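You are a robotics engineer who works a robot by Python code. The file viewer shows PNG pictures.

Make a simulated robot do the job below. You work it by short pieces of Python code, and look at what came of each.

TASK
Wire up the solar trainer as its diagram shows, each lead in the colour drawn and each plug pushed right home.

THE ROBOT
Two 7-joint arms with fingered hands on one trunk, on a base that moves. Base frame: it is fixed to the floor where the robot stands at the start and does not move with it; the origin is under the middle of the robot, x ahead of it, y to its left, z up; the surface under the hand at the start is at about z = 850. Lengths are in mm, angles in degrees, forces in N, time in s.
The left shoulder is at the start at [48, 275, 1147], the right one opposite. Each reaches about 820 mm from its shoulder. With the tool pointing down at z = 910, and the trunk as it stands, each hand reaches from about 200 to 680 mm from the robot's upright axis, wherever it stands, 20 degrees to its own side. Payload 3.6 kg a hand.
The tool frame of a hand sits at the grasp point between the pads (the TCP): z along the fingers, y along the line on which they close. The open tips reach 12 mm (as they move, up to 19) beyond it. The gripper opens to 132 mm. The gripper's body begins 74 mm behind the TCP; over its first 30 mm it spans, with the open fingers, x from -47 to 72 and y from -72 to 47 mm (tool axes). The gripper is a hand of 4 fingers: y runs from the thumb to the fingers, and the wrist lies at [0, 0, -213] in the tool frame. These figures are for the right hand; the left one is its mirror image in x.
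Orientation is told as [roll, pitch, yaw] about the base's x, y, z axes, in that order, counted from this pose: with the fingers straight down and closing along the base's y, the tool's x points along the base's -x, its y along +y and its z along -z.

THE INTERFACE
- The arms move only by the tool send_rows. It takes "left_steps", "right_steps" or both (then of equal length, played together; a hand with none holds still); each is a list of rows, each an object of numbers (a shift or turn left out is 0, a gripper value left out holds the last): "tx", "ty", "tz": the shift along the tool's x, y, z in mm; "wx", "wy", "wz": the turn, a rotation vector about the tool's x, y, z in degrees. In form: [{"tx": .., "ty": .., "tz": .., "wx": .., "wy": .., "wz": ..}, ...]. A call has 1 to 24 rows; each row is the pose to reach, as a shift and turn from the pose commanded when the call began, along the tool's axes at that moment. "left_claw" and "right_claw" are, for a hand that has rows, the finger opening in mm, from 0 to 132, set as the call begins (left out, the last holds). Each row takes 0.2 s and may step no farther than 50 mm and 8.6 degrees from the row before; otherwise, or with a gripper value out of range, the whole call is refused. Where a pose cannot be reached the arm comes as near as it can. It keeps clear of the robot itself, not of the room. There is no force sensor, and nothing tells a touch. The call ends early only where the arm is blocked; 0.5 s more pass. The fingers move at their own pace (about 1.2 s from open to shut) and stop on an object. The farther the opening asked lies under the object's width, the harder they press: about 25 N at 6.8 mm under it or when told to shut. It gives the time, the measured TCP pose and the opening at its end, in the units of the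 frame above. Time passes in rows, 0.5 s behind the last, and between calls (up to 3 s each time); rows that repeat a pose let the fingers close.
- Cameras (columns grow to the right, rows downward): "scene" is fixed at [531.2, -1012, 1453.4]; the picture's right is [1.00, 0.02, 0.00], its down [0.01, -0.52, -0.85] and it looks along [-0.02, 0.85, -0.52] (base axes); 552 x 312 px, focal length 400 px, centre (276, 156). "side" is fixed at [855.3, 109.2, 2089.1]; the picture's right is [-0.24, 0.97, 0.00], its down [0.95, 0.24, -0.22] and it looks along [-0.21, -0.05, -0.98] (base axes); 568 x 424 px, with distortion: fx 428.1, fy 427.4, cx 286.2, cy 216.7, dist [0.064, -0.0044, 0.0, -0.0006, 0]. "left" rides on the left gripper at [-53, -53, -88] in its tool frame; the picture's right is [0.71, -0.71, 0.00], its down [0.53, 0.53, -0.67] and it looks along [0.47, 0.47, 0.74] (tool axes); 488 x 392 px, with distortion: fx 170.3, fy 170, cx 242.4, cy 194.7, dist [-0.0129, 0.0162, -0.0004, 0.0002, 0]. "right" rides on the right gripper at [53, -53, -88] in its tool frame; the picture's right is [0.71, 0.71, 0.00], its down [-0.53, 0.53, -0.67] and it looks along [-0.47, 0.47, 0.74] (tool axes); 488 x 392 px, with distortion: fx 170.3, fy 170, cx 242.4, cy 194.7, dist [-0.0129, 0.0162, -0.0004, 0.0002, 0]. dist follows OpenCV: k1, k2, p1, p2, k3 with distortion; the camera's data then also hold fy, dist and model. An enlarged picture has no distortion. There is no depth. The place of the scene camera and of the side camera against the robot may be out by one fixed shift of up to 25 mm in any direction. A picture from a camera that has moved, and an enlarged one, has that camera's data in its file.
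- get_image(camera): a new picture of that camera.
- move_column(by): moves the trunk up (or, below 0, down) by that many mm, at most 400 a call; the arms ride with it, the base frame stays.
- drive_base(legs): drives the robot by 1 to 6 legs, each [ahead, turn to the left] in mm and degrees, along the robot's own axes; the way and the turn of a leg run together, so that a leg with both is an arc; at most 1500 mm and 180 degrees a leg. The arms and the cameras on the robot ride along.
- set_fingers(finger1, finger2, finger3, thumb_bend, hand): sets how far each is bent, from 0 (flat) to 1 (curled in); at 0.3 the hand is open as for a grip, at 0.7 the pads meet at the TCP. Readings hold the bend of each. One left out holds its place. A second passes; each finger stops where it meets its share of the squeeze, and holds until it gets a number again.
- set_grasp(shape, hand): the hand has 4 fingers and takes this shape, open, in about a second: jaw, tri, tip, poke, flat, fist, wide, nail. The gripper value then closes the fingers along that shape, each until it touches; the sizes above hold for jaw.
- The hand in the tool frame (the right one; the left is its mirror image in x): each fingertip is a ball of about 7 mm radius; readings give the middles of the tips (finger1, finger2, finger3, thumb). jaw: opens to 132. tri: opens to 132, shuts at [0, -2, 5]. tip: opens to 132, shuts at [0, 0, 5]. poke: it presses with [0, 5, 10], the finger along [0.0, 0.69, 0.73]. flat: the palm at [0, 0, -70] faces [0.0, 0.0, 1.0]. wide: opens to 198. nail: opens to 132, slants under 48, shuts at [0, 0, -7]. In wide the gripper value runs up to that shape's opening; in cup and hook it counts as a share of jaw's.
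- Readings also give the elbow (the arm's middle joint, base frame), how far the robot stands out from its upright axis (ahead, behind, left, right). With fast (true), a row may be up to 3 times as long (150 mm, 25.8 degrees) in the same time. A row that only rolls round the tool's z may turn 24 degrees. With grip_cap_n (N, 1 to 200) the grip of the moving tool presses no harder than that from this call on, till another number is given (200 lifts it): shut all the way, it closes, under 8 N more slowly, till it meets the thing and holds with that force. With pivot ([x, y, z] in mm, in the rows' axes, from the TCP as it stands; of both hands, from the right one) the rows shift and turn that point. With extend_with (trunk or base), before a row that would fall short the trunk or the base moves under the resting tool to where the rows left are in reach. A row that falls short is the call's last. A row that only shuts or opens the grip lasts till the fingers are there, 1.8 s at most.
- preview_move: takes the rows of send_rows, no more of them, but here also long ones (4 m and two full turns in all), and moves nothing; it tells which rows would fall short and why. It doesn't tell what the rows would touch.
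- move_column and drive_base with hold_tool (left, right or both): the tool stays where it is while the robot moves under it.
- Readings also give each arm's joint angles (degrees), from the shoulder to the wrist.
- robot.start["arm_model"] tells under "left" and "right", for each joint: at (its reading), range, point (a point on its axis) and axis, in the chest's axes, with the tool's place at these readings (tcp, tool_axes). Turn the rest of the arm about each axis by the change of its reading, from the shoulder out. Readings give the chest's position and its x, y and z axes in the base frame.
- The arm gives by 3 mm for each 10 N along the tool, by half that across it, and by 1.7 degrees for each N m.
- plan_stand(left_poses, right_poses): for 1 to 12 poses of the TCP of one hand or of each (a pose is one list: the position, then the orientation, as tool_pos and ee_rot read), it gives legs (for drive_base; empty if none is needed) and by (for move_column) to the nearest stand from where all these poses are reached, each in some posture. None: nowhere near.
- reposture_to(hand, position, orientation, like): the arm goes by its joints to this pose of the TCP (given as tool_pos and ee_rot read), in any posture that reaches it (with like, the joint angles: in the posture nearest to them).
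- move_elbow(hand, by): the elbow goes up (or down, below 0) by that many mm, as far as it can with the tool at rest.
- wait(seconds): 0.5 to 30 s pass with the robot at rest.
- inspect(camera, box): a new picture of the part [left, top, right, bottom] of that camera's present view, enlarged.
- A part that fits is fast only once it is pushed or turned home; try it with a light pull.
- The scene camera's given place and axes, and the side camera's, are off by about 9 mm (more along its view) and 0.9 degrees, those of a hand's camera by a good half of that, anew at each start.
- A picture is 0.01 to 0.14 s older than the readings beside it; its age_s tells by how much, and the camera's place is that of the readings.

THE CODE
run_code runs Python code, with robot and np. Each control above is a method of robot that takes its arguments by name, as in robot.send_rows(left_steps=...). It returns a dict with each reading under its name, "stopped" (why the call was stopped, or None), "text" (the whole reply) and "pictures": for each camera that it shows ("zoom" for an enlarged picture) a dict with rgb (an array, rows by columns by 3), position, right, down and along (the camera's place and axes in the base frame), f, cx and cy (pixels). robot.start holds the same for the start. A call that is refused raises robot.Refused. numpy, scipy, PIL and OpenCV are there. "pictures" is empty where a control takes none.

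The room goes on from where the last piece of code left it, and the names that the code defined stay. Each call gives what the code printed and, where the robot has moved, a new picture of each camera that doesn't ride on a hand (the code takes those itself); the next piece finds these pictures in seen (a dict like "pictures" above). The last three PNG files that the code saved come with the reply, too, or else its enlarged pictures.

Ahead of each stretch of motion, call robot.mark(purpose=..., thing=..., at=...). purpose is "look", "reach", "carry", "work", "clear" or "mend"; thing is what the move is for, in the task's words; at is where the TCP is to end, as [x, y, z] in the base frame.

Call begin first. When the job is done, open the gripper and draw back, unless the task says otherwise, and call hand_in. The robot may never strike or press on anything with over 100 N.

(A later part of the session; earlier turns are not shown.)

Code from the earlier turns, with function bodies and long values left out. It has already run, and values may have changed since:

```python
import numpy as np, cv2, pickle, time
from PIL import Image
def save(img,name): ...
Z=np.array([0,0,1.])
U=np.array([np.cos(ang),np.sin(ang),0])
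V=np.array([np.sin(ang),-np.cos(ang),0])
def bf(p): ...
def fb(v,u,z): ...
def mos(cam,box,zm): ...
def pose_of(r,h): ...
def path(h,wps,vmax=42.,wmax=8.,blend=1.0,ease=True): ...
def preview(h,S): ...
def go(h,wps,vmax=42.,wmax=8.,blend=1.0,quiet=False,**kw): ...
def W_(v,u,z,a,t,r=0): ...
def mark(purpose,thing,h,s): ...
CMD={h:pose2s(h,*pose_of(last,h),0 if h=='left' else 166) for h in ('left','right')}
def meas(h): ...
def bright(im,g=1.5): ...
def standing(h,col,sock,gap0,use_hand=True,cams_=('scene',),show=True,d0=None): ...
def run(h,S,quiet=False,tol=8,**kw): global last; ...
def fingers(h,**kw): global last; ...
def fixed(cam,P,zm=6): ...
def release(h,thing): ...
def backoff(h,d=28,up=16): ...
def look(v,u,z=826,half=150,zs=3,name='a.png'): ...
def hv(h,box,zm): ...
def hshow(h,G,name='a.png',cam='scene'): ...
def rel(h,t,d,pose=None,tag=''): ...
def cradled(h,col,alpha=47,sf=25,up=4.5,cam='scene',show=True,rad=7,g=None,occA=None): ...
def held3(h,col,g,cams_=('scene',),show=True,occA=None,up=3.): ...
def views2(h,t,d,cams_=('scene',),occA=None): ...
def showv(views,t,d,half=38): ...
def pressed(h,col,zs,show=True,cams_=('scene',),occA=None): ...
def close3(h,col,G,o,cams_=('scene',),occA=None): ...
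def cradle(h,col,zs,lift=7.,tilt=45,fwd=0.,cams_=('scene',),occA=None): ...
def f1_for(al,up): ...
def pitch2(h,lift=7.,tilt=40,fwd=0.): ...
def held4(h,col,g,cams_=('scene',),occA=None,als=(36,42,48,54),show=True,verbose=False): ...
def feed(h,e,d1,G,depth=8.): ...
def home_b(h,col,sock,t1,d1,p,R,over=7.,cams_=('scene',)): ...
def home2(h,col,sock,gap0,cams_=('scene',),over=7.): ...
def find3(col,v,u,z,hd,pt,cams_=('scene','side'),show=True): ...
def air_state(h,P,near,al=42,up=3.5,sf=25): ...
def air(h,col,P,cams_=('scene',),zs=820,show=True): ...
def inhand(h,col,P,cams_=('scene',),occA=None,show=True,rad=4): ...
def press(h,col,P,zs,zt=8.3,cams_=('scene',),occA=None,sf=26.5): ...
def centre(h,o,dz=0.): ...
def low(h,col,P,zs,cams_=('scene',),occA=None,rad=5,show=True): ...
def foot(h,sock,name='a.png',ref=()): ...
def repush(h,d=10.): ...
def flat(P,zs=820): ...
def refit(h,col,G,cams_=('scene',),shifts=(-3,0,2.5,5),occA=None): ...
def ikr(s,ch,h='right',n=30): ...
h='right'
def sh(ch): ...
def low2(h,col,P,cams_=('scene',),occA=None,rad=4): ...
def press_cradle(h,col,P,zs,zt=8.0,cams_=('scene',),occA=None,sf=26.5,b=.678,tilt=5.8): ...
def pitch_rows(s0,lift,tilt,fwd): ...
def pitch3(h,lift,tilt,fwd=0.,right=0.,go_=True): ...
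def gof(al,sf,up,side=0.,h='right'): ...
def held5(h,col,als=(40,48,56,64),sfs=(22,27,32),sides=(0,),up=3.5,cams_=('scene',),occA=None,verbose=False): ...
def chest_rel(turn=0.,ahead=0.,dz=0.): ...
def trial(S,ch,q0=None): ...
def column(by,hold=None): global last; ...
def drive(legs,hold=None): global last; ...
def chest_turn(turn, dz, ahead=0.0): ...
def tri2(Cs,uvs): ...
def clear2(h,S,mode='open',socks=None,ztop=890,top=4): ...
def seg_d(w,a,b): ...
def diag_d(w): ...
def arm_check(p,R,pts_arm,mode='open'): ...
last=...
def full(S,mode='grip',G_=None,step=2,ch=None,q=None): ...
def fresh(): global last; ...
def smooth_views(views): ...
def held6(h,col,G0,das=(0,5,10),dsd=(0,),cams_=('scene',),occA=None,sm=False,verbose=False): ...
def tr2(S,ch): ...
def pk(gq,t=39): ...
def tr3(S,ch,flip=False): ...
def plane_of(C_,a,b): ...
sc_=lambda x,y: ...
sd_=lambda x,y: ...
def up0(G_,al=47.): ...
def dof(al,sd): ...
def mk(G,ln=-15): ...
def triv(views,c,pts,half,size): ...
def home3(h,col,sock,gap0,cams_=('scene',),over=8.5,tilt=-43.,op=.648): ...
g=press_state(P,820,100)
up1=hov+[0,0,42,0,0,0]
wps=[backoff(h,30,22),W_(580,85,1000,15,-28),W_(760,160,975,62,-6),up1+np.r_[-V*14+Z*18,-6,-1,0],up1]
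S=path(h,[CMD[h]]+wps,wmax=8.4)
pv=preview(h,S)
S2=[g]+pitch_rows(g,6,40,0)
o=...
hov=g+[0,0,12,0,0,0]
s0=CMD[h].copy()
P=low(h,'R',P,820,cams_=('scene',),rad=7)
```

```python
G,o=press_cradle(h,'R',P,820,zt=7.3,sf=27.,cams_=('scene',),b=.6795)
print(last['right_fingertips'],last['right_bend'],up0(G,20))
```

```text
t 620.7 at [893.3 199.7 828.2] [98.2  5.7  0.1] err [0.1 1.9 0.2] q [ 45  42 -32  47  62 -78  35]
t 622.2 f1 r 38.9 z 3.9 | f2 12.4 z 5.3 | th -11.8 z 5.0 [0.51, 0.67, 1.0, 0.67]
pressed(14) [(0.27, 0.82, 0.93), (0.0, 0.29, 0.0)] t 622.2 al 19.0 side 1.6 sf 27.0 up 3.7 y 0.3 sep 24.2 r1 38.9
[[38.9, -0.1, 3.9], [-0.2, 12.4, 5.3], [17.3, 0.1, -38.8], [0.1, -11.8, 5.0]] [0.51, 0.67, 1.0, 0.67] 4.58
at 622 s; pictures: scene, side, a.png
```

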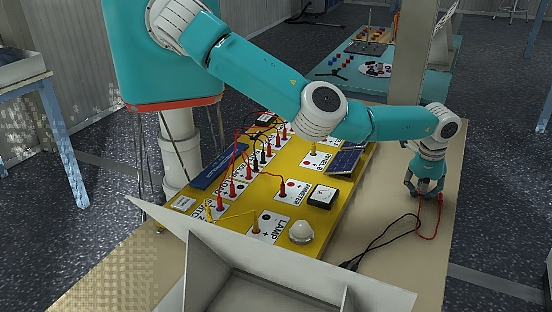

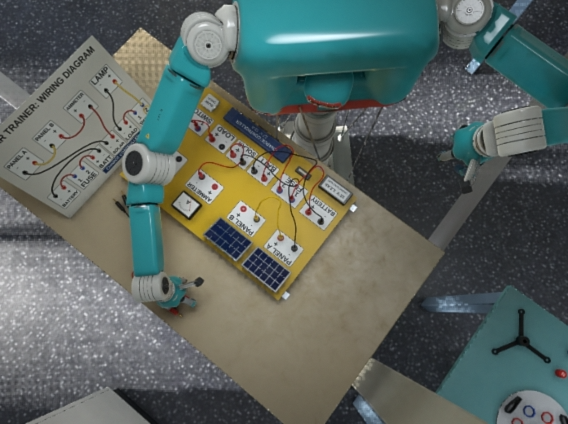

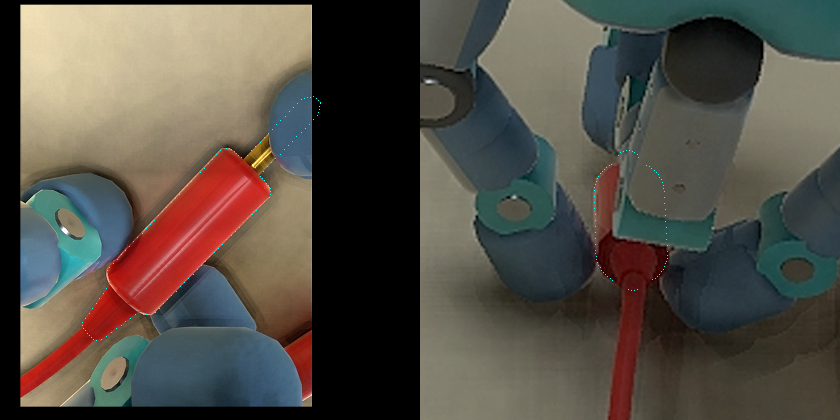

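```python
fingers(h,finger2=.681,thumb_bend=.681); G,o=pressed(h,'R',820); print(up0(G,20)); save(np.array(Image.open('a.png')),'b.png')
if o['up']>1.8 and abs(o['y'])<1.8 and o['al']>15:
    pitch2(h,4.5,41); G,o=held6(h,'R',gof(36,o['sf'],3.3),das=(-8,-3,3,9),cams_=()); print(up0(G,36),last['right_fingertips'])
```

```text
t 623.5 f1 r 37.7 z 4.2 | f2 10.3 z 4.0 | th -10.4 z 5.7 [0.51, 0.69, 1.0, 0.69]
pressed(14) [(0.2, 0.82, 0.87), (-1, 0.29, -1)] t 623.5 al 23.3 side 0.7 sf 27.7 up 5.6 y 0.7 sep 20.7 r1 37.7
6.78
t 625.6 at [892.6 198.2 832.8] [98.  41.1 -0.1] err [-0.5  0.3  0.3] q [ 32  43 -11  43  87 -70   8]
held6 [(0.38, 0.87, 0.81)] t 625.6 al 37.1 side 2.0 sf 26.5 up 6.7 y -0.2 sep 20.1 r1 37.7
6.26 [[37.7, -0.2, 4.2], [0.2, 10.2, 5.2], [17.3, 0.1, -38.8], [-0.6, -9.9, 5.2]]
at 626 s; pictures: scene, side, b.png, a.png
```

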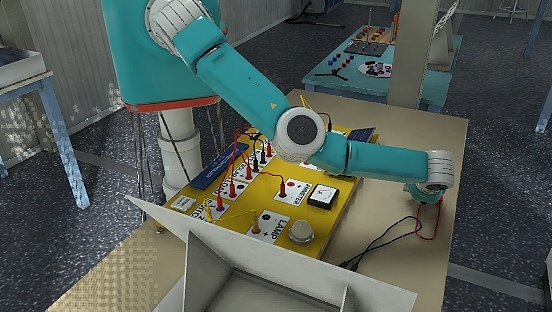

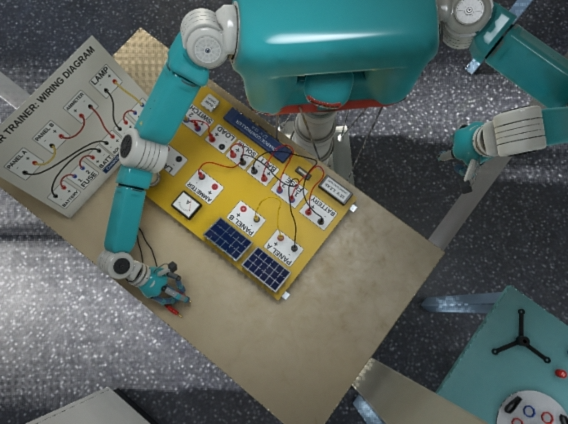

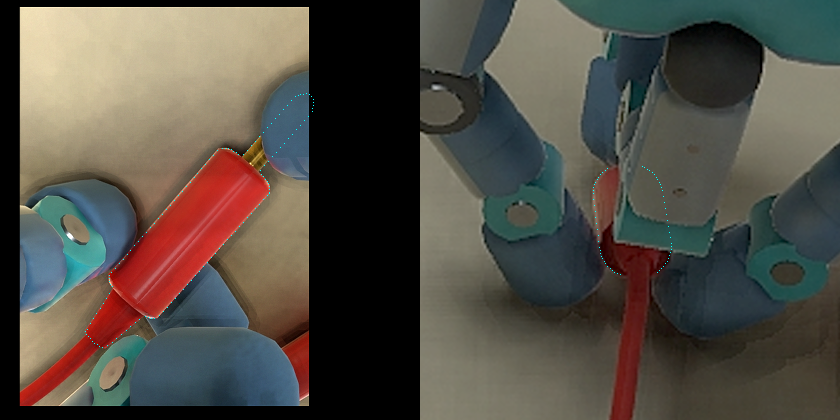

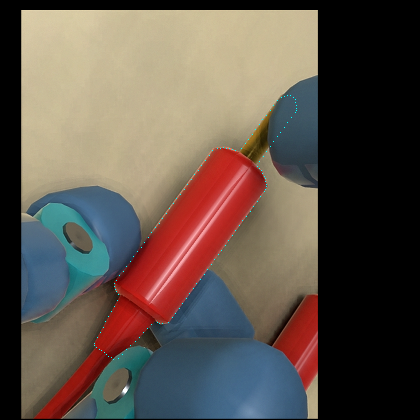

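```python
fingers(h,finger2=.6793,thumb_bend=.6793); G,o=held6(h,'R',gof(37,o['sf'],4.5),das=(-4,2),cams_=()); print(up0(G,37)); i0=np.array(Image.open('a.png'))
if up0(G,37)>2:
    fingers(h,finger1=.609); G,o=held6(h,'R',G,das=(4,9),cams_=()); print(up0(G)); save(np.hstack([i0,np.array(Image.open('a.png'))]),'a.png')
```

```text
t 626.5 f1 r 37.7 z 4.2 | f2 12.5 z 6.0 | th -12.2 z 5.0 [0.51, 0.67, 1.0, 0.67]
held6 [(0.42, 0.82, 0.89)] t 626.5 al 41.5 side 4.3 sf 26.7 up 6.4 y -0.4 sep 24.7 r1 37.7
4.99
t 627.7 f1 r 24.1 z 5.1 | f2 12.5 z 6.0 | th -12.2 z 5.0 [0.6, 0.67, 1.0, 0.67]
held6 [(0.46, 0.61, 0.53)] t 627.7 al 45.7 side 2.7 sf 26.2 up 5.9 y -0.2 sep 24.7 r1 24.1
5.02
at 628 s; pictures: scene, side, a.png
```

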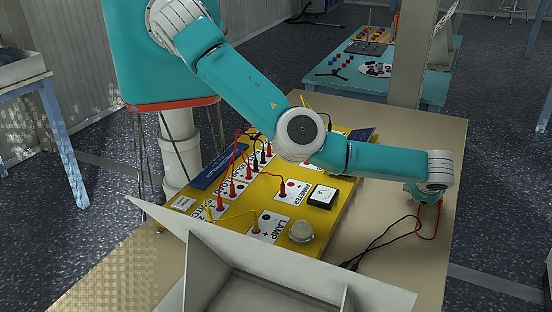

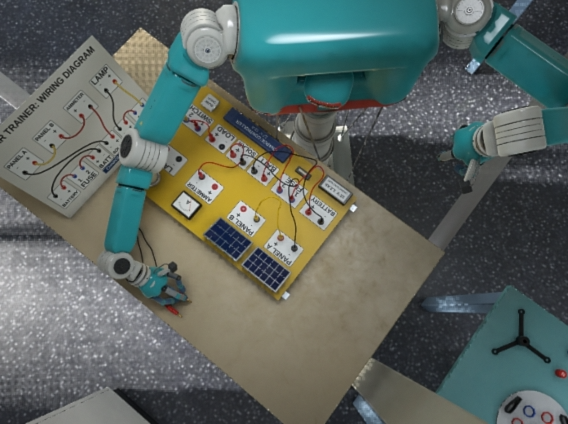

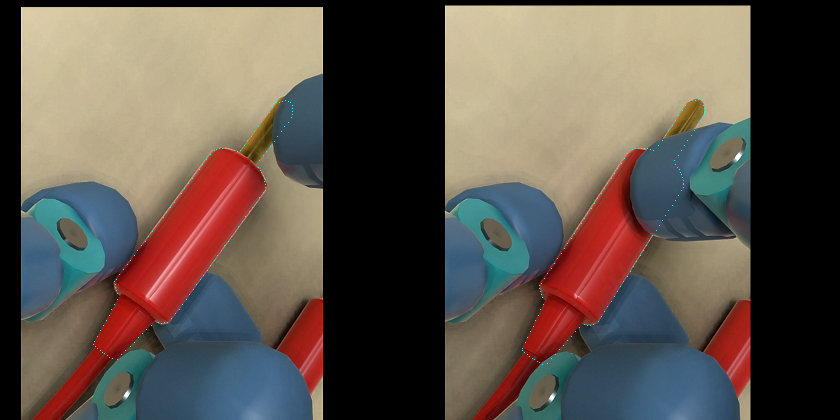

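```python
import inspect as I_
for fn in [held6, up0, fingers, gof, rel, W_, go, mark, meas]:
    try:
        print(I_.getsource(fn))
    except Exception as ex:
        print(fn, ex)
print(CMD[h], meas(h))
print(G)
```

```text
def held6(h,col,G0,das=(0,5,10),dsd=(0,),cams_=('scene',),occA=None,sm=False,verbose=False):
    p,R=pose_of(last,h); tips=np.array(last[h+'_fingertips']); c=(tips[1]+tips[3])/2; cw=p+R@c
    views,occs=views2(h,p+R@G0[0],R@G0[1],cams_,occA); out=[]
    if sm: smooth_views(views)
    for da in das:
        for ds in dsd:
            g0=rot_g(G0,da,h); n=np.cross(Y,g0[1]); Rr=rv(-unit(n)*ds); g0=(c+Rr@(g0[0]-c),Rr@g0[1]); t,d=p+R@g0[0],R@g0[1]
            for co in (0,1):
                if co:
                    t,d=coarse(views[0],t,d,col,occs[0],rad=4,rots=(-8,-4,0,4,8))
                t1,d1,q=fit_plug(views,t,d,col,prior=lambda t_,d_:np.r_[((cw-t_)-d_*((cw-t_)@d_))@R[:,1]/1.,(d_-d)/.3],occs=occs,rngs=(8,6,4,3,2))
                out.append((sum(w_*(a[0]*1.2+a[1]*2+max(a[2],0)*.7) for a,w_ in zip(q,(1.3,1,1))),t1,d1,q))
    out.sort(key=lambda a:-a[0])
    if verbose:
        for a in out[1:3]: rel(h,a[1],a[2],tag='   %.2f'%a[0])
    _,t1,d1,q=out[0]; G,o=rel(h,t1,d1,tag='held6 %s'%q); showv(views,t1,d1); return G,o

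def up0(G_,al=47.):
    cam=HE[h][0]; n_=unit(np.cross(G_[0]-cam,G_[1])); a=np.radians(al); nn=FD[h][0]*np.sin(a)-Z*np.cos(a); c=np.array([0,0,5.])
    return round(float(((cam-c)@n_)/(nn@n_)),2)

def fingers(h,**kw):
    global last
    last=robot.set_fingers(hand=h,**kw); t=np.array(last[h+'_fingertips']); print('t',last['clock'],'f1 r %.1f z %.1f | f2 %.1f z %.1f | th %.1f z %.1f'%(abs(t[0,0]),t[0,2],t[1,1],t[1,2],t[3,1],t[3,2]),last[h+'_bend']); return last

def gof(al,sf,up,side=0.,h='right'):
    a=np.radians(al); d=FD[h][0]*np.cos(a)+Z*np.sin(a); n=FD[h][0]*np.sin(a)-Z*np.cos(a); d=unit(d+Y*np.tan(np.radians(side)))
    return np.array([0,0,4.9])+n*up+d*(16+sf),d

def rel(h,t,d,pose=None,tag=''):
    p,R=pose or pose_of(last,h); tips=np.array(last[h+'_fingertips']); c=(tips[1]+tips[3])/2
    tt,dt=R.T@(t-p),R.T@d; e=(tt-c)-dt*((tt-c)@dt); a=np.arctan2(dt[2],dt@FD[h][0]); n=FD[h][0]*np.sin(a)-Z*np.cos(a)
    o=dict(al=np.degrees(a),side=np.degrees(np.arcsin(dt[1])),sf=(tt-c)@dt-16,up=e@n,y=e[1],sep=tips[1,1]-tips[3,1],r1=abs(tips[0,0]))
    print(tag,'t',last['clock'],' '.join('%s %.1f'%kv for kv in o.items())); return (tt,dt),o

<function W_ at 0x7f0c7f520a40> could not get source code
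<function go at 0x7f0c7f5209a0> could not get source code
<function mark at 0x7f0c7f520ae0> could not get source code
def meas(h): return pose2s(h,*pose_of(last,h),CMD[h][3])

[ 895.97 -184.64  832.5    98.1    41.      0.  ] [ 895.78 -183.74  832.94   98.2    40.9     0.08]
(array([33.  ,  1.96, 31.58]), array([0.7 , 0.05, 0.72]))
at 628 s; pictures: none, as the robot has not moved
```

```python
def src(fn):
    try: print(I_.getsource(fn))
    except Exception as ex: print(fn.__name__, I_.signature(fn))
G,o=held6(h,'R',G,das=(0,4),cams_=())
print(up0(G))
```

```text
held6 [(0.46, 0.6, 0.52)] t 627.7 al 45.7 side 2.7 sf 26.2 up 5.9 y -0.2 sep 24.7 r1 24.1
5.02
at 628 s; pictures: a.png
```

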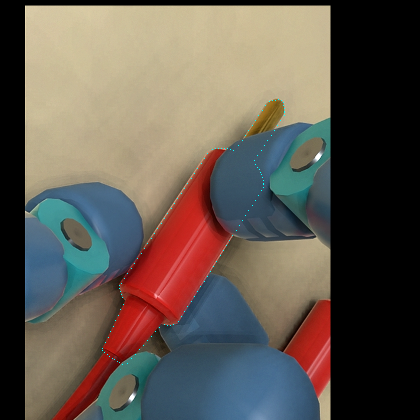

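```python
fingers(h,finger1=.617)
G,o=held6(h,'R',G,das=(0,4,8),cams_=())
print(up0(G))
```

```text
t 628.7 f1 r 21.8 z 4.6 | f2 12.5 z 6.0 | th -12.2 z 5.0 [0.61, 0.67, 1.0, 0.67]
held6 [(0.25, 0.63, 0.59)] t 628.7 al 50.4 side 4.7 sf 25.5 up 6.4 y -0.7 sep 24.7 r1 21.8
4.42
at 629 s; pictures: scene, side, a.png
```

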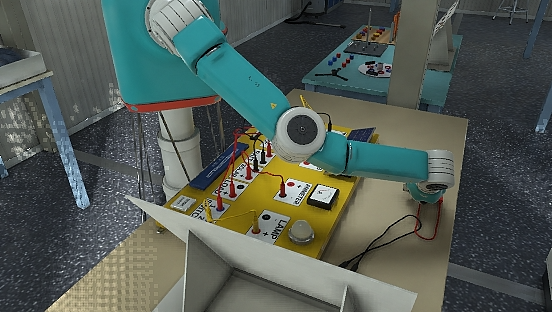

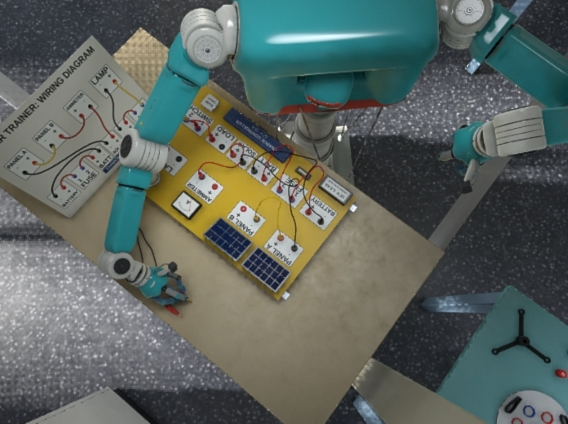

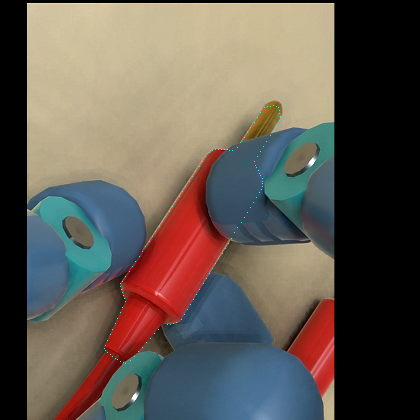

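```python
fingers(h,finger2=.683,thumb_bend=.683)
G,o=held6(h,'R',G,das=(-4,0,4),cams_=())
print(up0(G))
```

```text
t 629.8 f1 r 21.8 z 4.6 | f2 9.7 z 5.3 | th -10.1 z 5.2 [0.61, 0.68, 1.0, 0.68]
held6 [(0.52, 0.56, 0.51)] t 629.8 al 49.5 side 2.8 sf 25.3 up 5.3 y 0.2 sep 19.8 r1 21.8
5.2
at 630 s; pictures: scene, side, a.png
```

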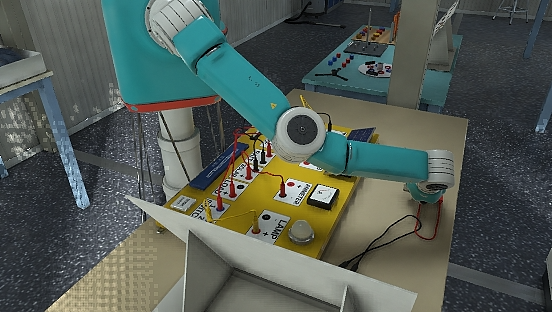

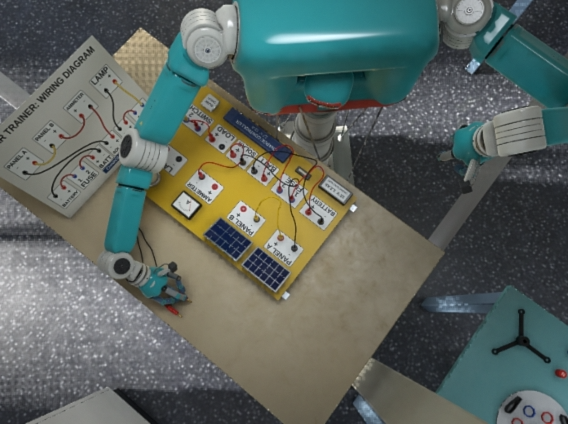

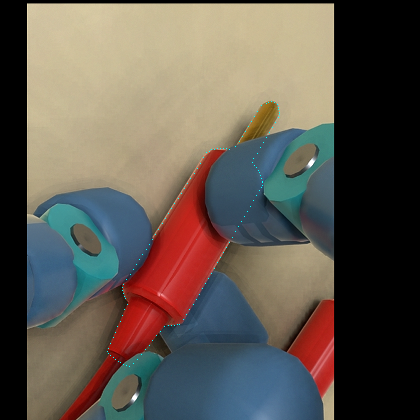

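```python
p,R=pose_of(last,h)
t=p+R@G[0]; d=R@G[1]
print(bf(t), d, bf(t-d*16), bf(t-d*46))
print(last[h+'_fingertips'], last[h+'_bend'])
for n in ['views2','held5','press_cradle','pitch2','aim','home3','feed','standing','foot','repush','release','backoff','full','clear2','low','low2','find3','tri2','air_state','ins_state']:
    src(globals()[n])
```

```text
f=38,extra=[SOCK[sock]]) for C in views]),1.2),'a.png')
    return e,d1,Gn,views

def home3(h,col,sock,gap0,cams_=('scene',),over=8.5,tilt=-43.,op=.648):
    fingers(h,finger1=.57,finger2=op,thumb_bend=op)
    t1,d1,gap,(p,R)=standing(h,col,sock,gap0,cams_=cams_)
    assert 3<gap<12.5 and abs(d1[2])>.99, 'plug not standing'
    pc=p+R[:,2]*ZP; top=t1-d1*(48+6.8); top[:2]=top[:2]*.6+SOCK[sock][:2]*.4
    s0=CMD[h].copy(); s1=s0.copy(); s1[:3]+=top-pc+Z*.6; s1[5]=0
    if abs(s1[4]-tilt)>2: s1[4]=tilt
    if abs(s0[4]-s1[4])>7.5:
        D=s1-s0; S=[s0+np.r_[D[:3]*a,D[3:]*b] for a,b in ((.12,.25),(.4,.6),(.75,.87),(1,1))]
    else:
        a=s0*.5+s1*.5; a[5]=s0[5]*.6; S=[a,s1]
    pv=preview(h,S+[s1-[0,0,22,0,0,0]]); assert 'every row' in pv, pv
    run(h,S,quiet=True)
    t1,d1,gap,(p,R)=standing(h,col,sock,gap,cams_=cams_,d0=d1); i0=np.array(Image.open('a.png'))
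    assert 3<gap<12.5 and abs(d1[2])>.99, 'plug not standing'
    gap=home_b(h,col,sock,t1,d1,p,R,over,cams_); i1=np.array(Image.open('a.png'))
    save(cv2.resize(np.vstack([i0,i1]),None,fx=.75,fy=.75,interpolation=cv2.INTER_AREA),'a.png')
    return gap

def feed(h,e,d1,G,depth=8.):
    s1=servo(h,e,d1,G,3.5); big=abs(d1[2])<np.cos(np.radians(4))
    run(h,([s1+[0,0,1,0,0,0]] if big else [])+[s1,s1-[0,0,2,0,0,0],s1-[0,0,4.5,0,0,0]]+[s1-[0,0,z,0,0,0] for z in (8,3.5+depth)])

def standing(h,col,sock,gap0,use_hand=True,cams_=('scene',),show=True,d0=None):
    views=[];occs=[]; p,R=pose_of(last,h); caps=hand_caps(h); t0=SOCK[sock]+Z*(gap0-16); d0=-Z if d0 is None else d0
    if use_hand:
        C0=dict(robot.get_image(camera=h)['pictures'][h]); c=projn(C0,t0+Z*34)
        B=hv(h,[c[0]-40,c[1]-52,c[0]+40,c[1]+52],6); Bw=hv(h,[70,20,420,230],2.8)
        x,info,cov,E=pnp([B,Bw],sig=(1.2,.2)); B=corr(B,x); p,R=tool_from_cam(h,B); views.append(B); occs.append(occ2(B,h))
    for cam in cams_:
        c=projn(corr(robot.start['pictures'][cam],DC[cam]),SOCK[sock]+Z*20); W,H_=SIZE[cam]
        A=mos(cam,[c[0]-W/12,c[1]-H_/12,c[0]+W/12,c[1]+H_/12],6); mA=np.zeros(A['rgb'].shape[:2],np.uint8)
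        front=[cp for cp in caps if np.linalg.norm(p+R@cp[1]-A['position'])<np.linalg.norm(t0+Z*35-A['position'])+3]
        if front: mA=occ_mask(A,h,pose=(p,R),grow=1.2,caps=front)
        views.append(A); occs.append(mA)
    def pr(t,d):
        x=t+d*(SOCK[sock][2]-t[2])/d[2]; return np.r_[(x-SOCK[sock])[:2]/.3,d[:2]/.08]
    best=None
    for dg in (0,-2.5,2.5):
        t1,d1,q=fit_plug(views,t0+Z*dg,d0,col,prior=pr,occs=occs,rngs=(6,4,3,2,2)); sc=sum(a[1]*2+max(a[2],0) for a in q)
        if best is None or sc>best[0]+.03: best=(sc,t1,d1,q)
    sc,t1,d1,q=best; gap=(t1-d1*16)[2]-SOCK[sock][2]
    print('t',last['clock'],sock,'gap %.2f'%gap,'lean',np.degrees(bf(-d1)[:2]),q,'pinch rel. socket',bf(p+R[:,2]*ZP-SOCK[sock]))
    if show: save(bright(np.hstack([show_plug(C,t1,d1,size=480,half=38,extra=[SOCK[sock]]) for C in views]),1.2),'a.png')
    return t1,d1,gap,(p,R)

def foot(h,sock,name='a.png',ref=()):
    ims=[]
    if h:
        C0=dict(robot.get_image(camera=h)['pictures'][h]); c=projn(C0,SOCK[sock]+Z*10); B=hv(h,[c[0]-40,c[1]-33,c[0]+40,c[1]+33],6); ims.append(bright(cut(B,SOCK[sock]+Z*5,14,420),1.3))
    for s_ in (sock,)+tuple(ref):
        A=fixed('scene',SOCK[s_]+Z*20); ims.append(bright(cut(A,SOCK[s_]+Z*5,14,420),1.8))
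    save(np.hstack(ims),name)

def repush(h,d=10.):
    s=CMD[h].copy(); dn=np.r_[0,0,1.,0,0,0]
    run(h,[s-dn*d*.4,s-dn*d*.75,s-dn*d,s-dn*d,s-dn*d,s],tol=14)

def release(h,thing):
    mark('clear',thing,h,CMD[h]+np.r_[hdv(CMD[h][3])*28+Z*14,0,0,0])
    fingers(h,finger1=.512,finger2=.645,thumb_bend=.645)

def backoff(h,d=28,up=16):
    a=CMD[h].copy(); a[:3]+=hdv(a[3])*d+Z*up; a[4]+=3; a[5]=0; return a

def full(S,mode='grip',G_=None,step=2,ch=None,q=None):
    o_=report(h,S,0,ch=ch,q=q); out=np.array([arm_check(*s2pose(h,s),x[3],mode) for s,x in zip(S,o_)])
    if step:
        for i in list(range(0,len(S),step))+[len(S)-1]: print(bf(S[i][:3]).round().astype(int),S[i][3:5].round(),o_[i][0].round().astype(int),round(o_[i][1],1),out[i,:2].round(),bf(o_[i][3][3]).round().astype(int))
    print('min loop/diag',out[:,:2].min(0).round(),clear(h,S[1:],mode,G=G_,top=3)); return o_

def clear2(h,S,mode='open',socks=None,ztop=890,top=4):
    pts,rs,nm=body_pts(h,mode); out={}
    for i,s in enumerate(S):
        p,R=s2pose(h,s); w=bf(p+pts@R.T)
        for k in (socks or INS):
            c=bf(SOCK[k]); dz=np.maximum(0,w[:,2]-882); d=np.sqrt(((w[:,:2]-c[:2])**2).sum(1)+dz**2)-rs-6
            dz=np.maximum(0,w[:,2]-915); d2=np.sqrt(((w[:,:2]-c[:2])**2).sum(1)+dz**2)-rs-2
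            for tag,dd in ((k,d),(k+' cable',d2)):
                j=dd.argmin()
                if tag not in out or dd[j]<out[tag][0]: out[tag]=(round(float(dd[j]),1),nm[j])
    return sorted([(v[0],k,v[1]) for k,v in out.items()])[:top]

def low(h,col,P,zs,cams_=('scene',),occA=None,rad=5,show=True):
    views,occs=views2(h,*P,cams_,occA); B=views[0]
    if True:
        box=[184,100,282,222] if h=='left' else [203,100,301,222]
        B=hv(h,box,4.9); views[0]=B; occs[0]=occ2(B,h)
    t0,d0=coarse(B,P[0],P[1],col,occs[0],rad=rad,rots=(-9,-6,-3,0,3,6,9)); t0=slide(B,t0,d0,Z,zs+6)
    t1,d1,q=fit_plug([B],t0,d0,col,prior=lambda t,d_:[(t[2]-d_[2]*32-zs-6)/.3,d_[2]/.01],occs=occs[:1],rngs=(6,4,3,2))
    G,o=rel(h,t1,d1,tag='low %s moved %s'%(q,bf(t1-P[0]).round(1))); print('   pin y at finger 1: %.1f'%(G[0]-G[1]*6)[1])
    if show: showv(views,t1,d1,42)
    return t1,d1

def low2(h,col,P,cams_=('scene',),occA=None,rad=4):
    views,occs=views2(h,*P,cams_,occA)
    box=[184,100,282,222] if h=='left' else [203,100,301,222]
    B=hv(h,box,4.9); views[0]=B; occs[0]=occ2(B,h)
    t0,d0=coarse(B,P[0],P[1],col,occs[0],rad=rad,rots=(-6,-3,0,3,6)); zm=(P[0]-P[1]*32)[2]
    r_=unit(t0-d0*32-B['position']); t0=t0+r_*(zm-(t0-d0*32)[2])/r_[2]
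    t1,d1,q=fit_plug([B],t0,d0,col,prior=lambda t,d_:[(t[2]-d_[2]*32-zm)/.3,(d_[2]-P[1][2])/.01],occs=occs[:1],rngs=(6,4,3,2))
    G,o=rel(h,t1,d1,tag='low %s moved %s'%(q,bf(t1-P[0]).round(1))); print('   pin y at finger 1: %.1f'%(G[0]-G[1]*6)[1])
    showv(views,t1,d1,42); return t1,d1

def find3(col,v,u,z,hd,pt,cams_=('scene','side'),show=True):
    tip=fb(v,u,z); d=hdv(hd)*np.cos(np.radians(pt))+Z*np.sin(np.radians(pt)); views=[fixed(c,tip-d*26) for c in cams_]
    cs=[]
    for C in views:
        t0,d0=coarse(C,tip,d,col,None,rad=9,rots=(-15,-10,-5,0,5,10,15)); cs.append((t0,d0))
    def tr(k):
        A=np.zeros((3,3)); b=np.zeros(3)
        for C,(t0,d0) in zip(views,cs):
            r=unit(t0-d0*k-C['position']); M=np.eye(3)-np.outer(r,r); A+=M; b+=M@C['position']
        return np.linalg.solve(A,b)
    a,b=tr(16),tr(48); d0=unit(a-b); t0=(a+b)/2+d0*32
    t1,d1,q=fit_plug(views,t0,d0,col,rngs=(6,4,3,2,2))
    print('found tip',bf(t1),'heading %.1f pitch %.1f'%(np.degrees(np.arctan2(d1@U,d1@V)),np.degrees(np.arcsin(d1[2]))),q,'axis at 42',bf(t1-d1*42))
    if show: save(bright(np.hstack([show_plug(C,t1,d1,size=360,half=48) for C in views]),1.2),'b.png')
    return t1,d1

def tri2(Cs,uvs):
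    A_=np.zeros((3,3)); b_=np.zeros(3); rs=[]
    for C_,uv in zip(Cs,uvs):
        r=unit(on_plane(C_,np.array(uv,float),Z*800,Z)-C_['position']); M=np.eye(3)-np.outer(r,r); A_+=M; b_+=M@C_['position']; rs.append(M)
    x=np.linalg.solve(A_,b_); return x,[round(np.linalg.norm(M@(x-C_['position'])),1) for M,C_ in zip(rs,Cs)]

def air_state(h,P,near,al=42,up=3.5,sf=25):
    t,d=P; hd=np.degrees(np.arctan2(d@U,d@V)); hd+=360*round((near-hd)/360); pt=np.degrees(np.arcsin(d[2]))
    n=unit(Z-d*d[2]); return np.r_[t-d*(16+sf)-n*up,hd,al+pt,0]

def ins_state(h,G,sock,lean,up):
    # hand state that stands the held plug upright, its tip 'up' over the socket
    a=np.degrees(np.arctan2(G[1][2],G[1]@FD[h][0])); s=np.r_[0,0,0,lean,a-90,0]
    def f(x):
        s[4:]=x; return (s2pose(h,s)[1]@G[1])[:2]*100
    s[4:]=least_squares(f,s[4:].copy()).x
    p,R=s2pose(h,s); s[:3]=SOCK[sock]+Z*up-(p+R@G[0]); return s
at 630 s; pictures: none, as the robot has not moved
```

```python
p,R=pose_of(last,h)
t=p+R@G[0]; d=R@G[1]
print(bf(t), d, bf(t-d*16), bf(t-d*46))
print(last[h+'_fingertips'], last[h+'_bend'])
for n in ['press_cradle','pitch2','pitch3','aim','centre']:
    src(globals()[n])
B=hv(h,[120,40,400,300],2.5); save(B['rgb'],'a.png')
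```

```text
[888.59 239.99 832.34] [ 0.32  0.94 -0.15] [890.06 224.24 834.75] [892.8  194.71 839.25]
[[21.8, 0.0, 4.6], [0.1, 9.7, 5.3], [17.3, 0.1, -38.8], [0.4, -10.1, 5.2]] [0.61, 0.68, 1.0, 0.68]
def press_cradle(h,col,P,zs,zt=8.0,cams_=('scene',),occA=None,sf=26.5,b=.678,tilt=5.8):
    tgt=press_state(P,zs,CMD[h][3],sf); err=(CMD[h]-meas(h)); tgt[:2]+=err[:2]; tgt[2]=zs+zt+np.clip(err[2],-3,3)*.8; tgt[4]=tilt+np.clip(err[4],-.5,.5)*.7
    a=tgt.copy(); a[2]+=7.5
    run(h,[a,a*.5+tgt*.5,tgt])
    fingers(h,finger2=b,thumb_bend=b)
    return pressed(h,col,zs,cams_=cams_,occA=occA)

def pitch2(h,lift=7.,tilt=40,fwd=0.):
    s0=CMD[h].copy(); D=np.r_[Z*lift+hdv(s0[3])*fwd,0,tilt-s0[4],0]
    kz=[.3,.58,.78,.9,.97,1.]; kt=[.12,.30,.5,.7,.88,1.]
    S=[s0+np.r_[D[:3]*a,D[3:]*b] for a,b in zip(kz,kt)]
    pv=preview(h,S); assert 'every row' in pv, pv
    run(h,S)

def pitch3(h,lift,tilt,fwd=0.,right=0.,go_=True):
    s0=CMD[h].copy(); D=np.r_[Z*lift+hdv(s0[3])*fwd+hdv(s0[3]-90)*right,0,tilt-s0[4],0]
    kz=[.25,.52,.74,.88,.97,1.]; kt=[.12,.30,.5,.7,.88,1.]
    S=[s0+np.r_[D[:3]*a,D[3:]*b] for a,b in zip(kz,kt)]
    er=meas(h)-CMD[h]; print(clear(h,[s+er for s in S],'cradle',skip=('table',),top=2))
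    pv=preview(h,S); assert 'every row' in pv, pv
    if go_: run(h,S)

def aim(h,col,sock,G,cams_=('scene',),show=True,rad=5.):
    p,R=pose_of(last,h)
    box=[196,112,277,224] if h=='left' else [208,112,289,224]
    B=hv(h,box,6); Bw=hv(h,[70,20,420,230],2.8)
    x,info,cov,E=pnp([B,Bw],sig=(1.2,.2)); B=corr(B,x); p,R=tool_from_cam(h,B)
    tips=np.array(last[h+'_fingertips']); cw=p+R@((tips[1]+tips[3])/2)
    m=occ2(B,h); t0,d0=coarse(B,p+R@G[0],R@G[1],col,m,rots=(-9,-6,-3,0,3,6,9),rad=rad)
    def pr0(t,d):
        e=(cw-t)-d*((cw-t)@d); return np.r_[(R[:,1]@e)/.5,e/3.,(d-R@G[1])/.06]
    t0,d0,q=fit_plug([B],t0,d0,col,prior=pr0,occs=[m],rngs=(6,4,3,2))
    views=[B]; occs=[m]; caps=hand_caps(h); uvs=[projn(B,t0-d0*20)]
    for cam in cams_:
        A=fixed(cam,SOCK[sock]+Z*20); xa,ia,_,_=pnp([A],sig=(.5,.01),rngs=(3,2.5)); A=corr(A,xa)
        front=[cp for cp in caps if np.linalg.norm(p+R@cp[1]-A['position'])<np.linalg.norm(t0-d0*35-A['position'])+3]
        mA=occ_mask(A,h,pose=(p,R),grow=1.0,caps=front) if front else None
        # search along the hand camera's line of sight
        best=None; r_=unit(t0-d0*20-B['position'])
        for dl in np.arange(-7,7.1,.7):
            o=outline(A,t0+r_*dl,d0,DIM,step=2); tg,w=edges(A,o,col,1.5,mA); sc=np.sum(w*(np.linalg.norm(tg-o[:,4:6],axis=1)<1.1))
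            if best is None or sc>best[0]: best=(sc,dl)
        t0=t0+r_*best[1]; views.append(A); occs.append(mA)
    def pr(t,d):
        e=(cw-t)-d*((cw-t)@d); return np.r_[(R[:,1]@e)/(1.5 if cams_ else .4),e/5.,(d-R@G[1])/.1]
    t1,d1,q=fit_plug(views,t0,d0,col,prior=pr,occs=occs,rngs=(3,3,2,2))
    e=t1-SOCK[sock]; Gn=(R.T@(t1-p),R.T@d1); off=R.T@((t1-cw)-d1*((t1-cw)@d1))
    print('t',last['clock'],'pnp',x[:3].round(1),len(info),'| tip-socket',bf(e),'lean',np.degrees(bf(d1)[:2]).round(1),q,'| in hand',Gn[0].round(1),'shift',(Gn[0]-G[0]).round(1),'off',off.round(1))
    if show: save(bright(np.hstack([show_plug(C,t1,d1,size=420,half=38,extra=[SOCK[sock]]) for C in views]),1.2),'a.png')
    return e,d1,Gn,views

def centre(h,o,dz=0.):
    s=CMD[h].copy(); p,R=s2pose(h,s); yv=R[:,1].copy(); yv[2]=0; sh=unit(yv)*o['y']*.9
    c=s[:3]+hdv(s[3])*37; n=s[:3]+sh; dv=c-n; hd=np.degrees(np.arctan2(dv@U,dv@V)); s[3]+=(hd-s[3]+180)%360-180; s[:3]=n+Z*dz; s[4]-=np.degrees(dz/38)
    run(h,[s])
at 630 s; pictures: a.png
```

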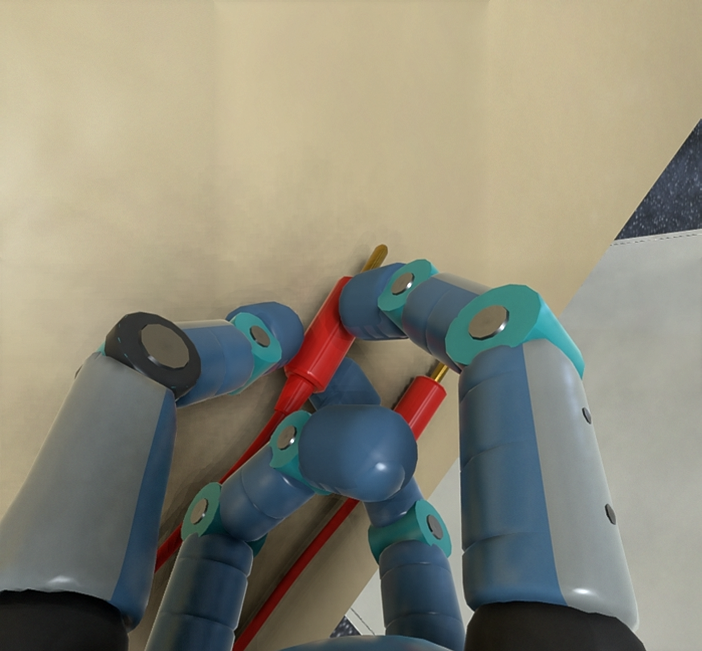

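```python
wps=[W_(894,186,875,98,39),W_(897,160,960,97,33),W_(898,140,1060,94,26),W_(897,135,1172,88,20)]
S=path(h,wps,vmax=26,blend=.8)
print(len(S)); o_=full(S,'grip',G,step=2)
print(preview(h,S))
B0=hv(h,[203,100,301,222],4.9); ref0=B0['rgb'].copy()
look(880,60,826,190,3)
```

```text
13
rows 13 max err 0.0 min margin 22
[894 182 887] [98. 38.] [ 29  50 -11  57  86 -74  19] 0.0 [116. 169.] [ 659  -88 1086]
[896 167 936] [97. 35.] [ 29  56 -12  65  87 -77  27] 0.0 [139. 163.] [ 667 -110 1110]
[897 155 986] [96. 31.] [ 31  62 -14  71  89 -81  35] 0.0 [166. 165.] [ 676 -126 1141]
[ 898  145 1036] [95. 28.] [ 36  69 -17  74  92 -84  41] 0.0 [195. 175.] [ 684 -135 1177]
[ 898  139 1087] [93. 25.] [ 43  74 -22  76  95 -88  47] 0.0 [225. 193.] [ 690 -137 1216]
[ 897  136 1139] [90. 22.] [ 52  78 -30  75  97 -91  52] 0.0 [254. 217.] [ 694 -132 1254]
[ 897  135 1172] [88. 20.] [ 61  81 -38  74 100 -93  54] 0.0 [275. 238.] [ 695 -127 1282]
[ 897  135 1172] [88. 20.] [ 61  81 -38  74 100 -93  54] 0.0 [275. 238.] [ 695 -127 1282]
min loop/diag [116. 163.] [(84.7, 'table', 0, 'c5'), (143.1, 'pan2', 0, 'c9'), (147.7, 'board', 0, 'c9')]
every row is in reach
at 630 s; pictures: scene, side, a.png
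```

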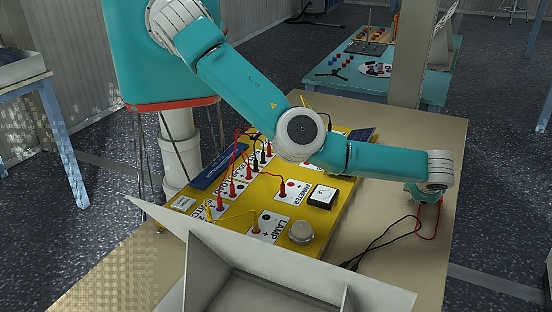

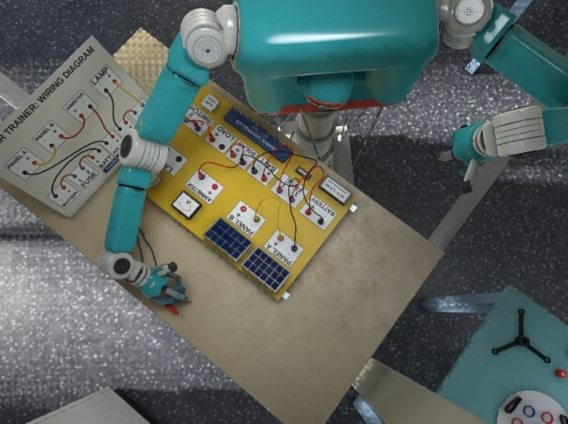

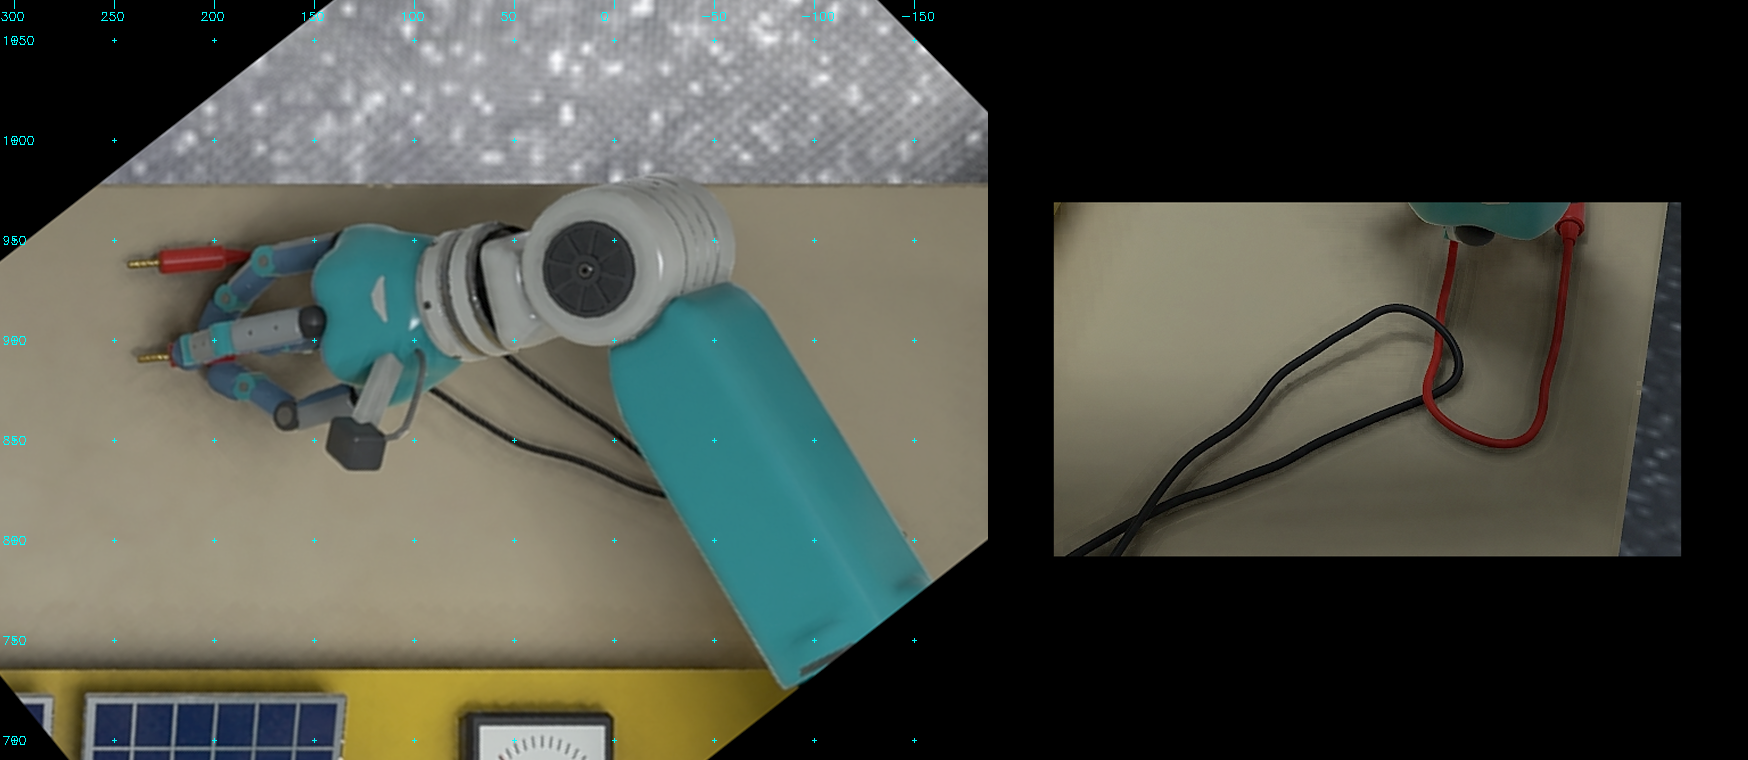

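```python
mark('carry','red lead (ammeter + to panel B +)',h,W_(897,135,1172,88,20))
S=path(h,[W_(894,186,875,98,39),W_(897,160,960,97,33),W_(898,150,1010,95.5,29.5)],vmax=26,blend=.8)
run(h,S)
print(last[h+'_fingertips'])
G,o=held6(h,'R',G,das=(-4,0,4),cams_=('scene',))
print(up0(G))
A=fixed('scene',fb(900,90,880)); 
save(bright(mos('scene',[340,140,490,290],4)['rgb'],1.3),'b.png')
```

```text
Traceback (most recent call last):
  File "code342", line 3, in <module>
    run(h,S)
    ~~~^^^^^
  File "code68", line 6, in run
    part=S[i:i+k]; r=robot.send_rows(**{h+'_steps':rows_for(h,part)},**kw); last=r
                     ~~~~~~~~~~~~~~~^^^^^^^^^^^^^^^^^^^^^^^^^^^^^^^^^^^^^^
Refused: row 1 steps farther than a row can; nothing moved
at 630 s; pictures: scene, side
```

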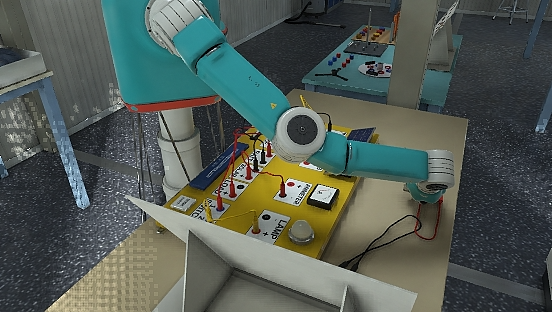

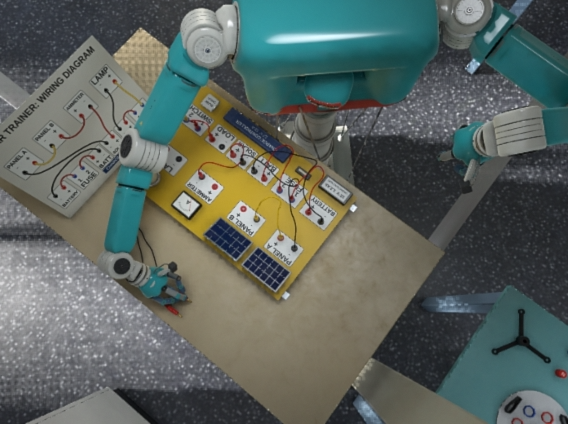

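```python
wps=[W_(894,186,875,98,39),W_(897,160,960,97,33),W_(898,150,1010,95.5,29.5)]
S=path(h,[CMD[h].copy()]+wps,vmax=26,blend=.8)
print([ (bf(s[:3]).round().tolist(),s[3:5].round().tolist()) for s in S])
run(h,S)
print(last[h+'_fingertips'])
G,o=held6(h,'R',G,das=(-4,0,4),cams_=('scene',))
print(up0(G))
save(bright(mos('scene',[340,140,490,290],4)['rgb'],1.3),'b.png')
```

```text
[([893.0, 195.0, 844.0], [98.0, 40.0]), ([894.0, 188.0, 867.0], [98.0, 39.0]), ([895.0, 182.0, 889.0], [98.0, 38.0]), ([895.0, 175.0, 912.0], [98.0, 36.0]), ([896.0, 168.0, 934.0], [97.0, 35.0]), ([897.0, 161.0, 957.0], [97.0, 33.0]), ([897.0, 156.0, 980.0], [96.0, 32.0]), ([898.0, 152.0, 1001.0], [96.0, 30.0]), ([898.0, 150.0, 1010.0], [96.0, 30.0])]
t 632.1 at [ 898.5  150.8 1011. ] [95.6 29.8  0.2] err [0.5 0.8 1. ] q [ 32  62  -9  72  85 -87  37]
[[21.8, 0.0, 4.6], [0.1, 9.7, 5.3], [17.3, 0.1, -38.8], [0.4, -10.1, 5.2]]
held6 [(0.59, 0.6, 0.5), (-1, 0.0, -1)] t 632.1 al 51.9 side -0.2 sf 25.5 up 5.2 y 0.7 sep 19.8 r1 21.8
6.05
at 639 s; pictures: scene, side, a.png, b.png
```

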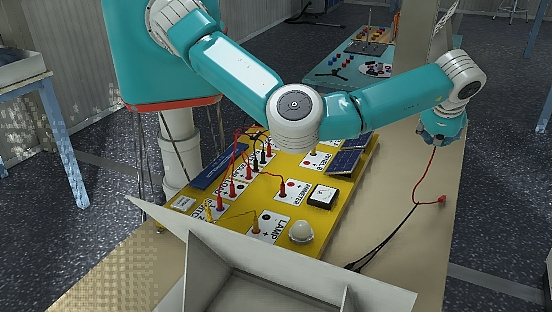

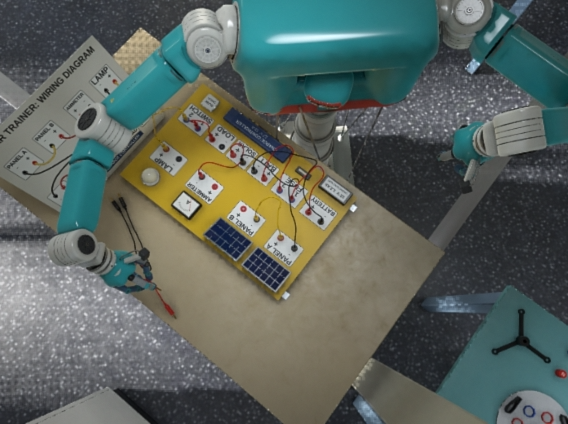

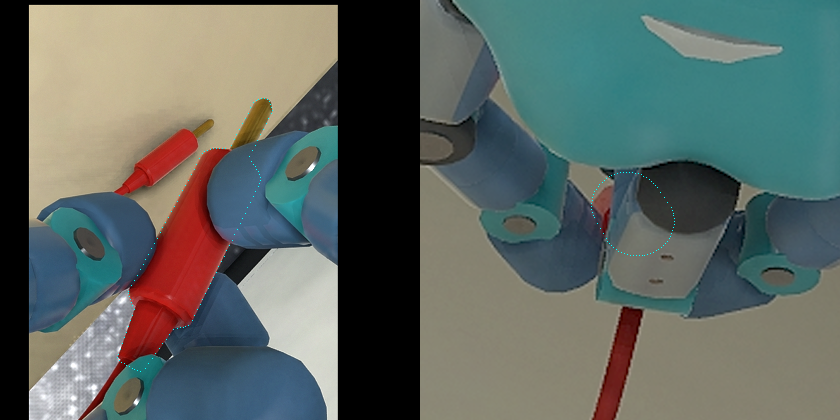

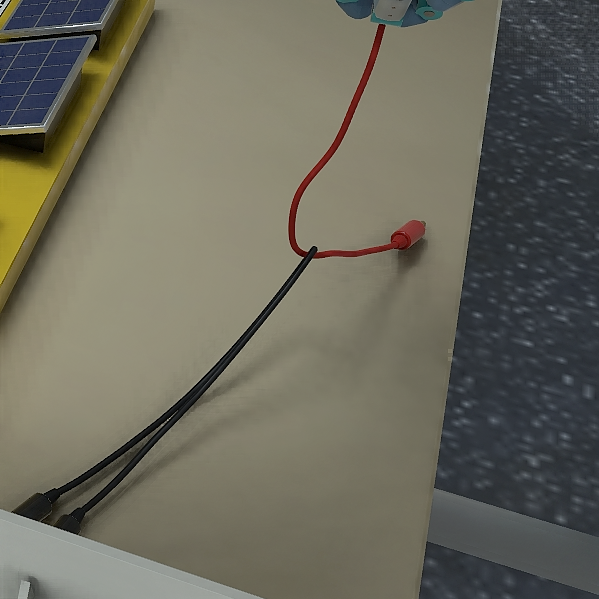

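```python
B1=hv(h,[203,100,301,222],4.9)
save(np.hstack([ref0,B1['rgb'],(ref0*.5+B1['rgb']*.5).astype(np.uint8)]),'a.png')
print(robot.get_image(camera='scene')['clock'] if 'clock' in robot.get_image(camera='scene') else '')
look(880,60,826,190,3,'b.png')
```

```text
at 646 s; pictures: a.png, b.png
```

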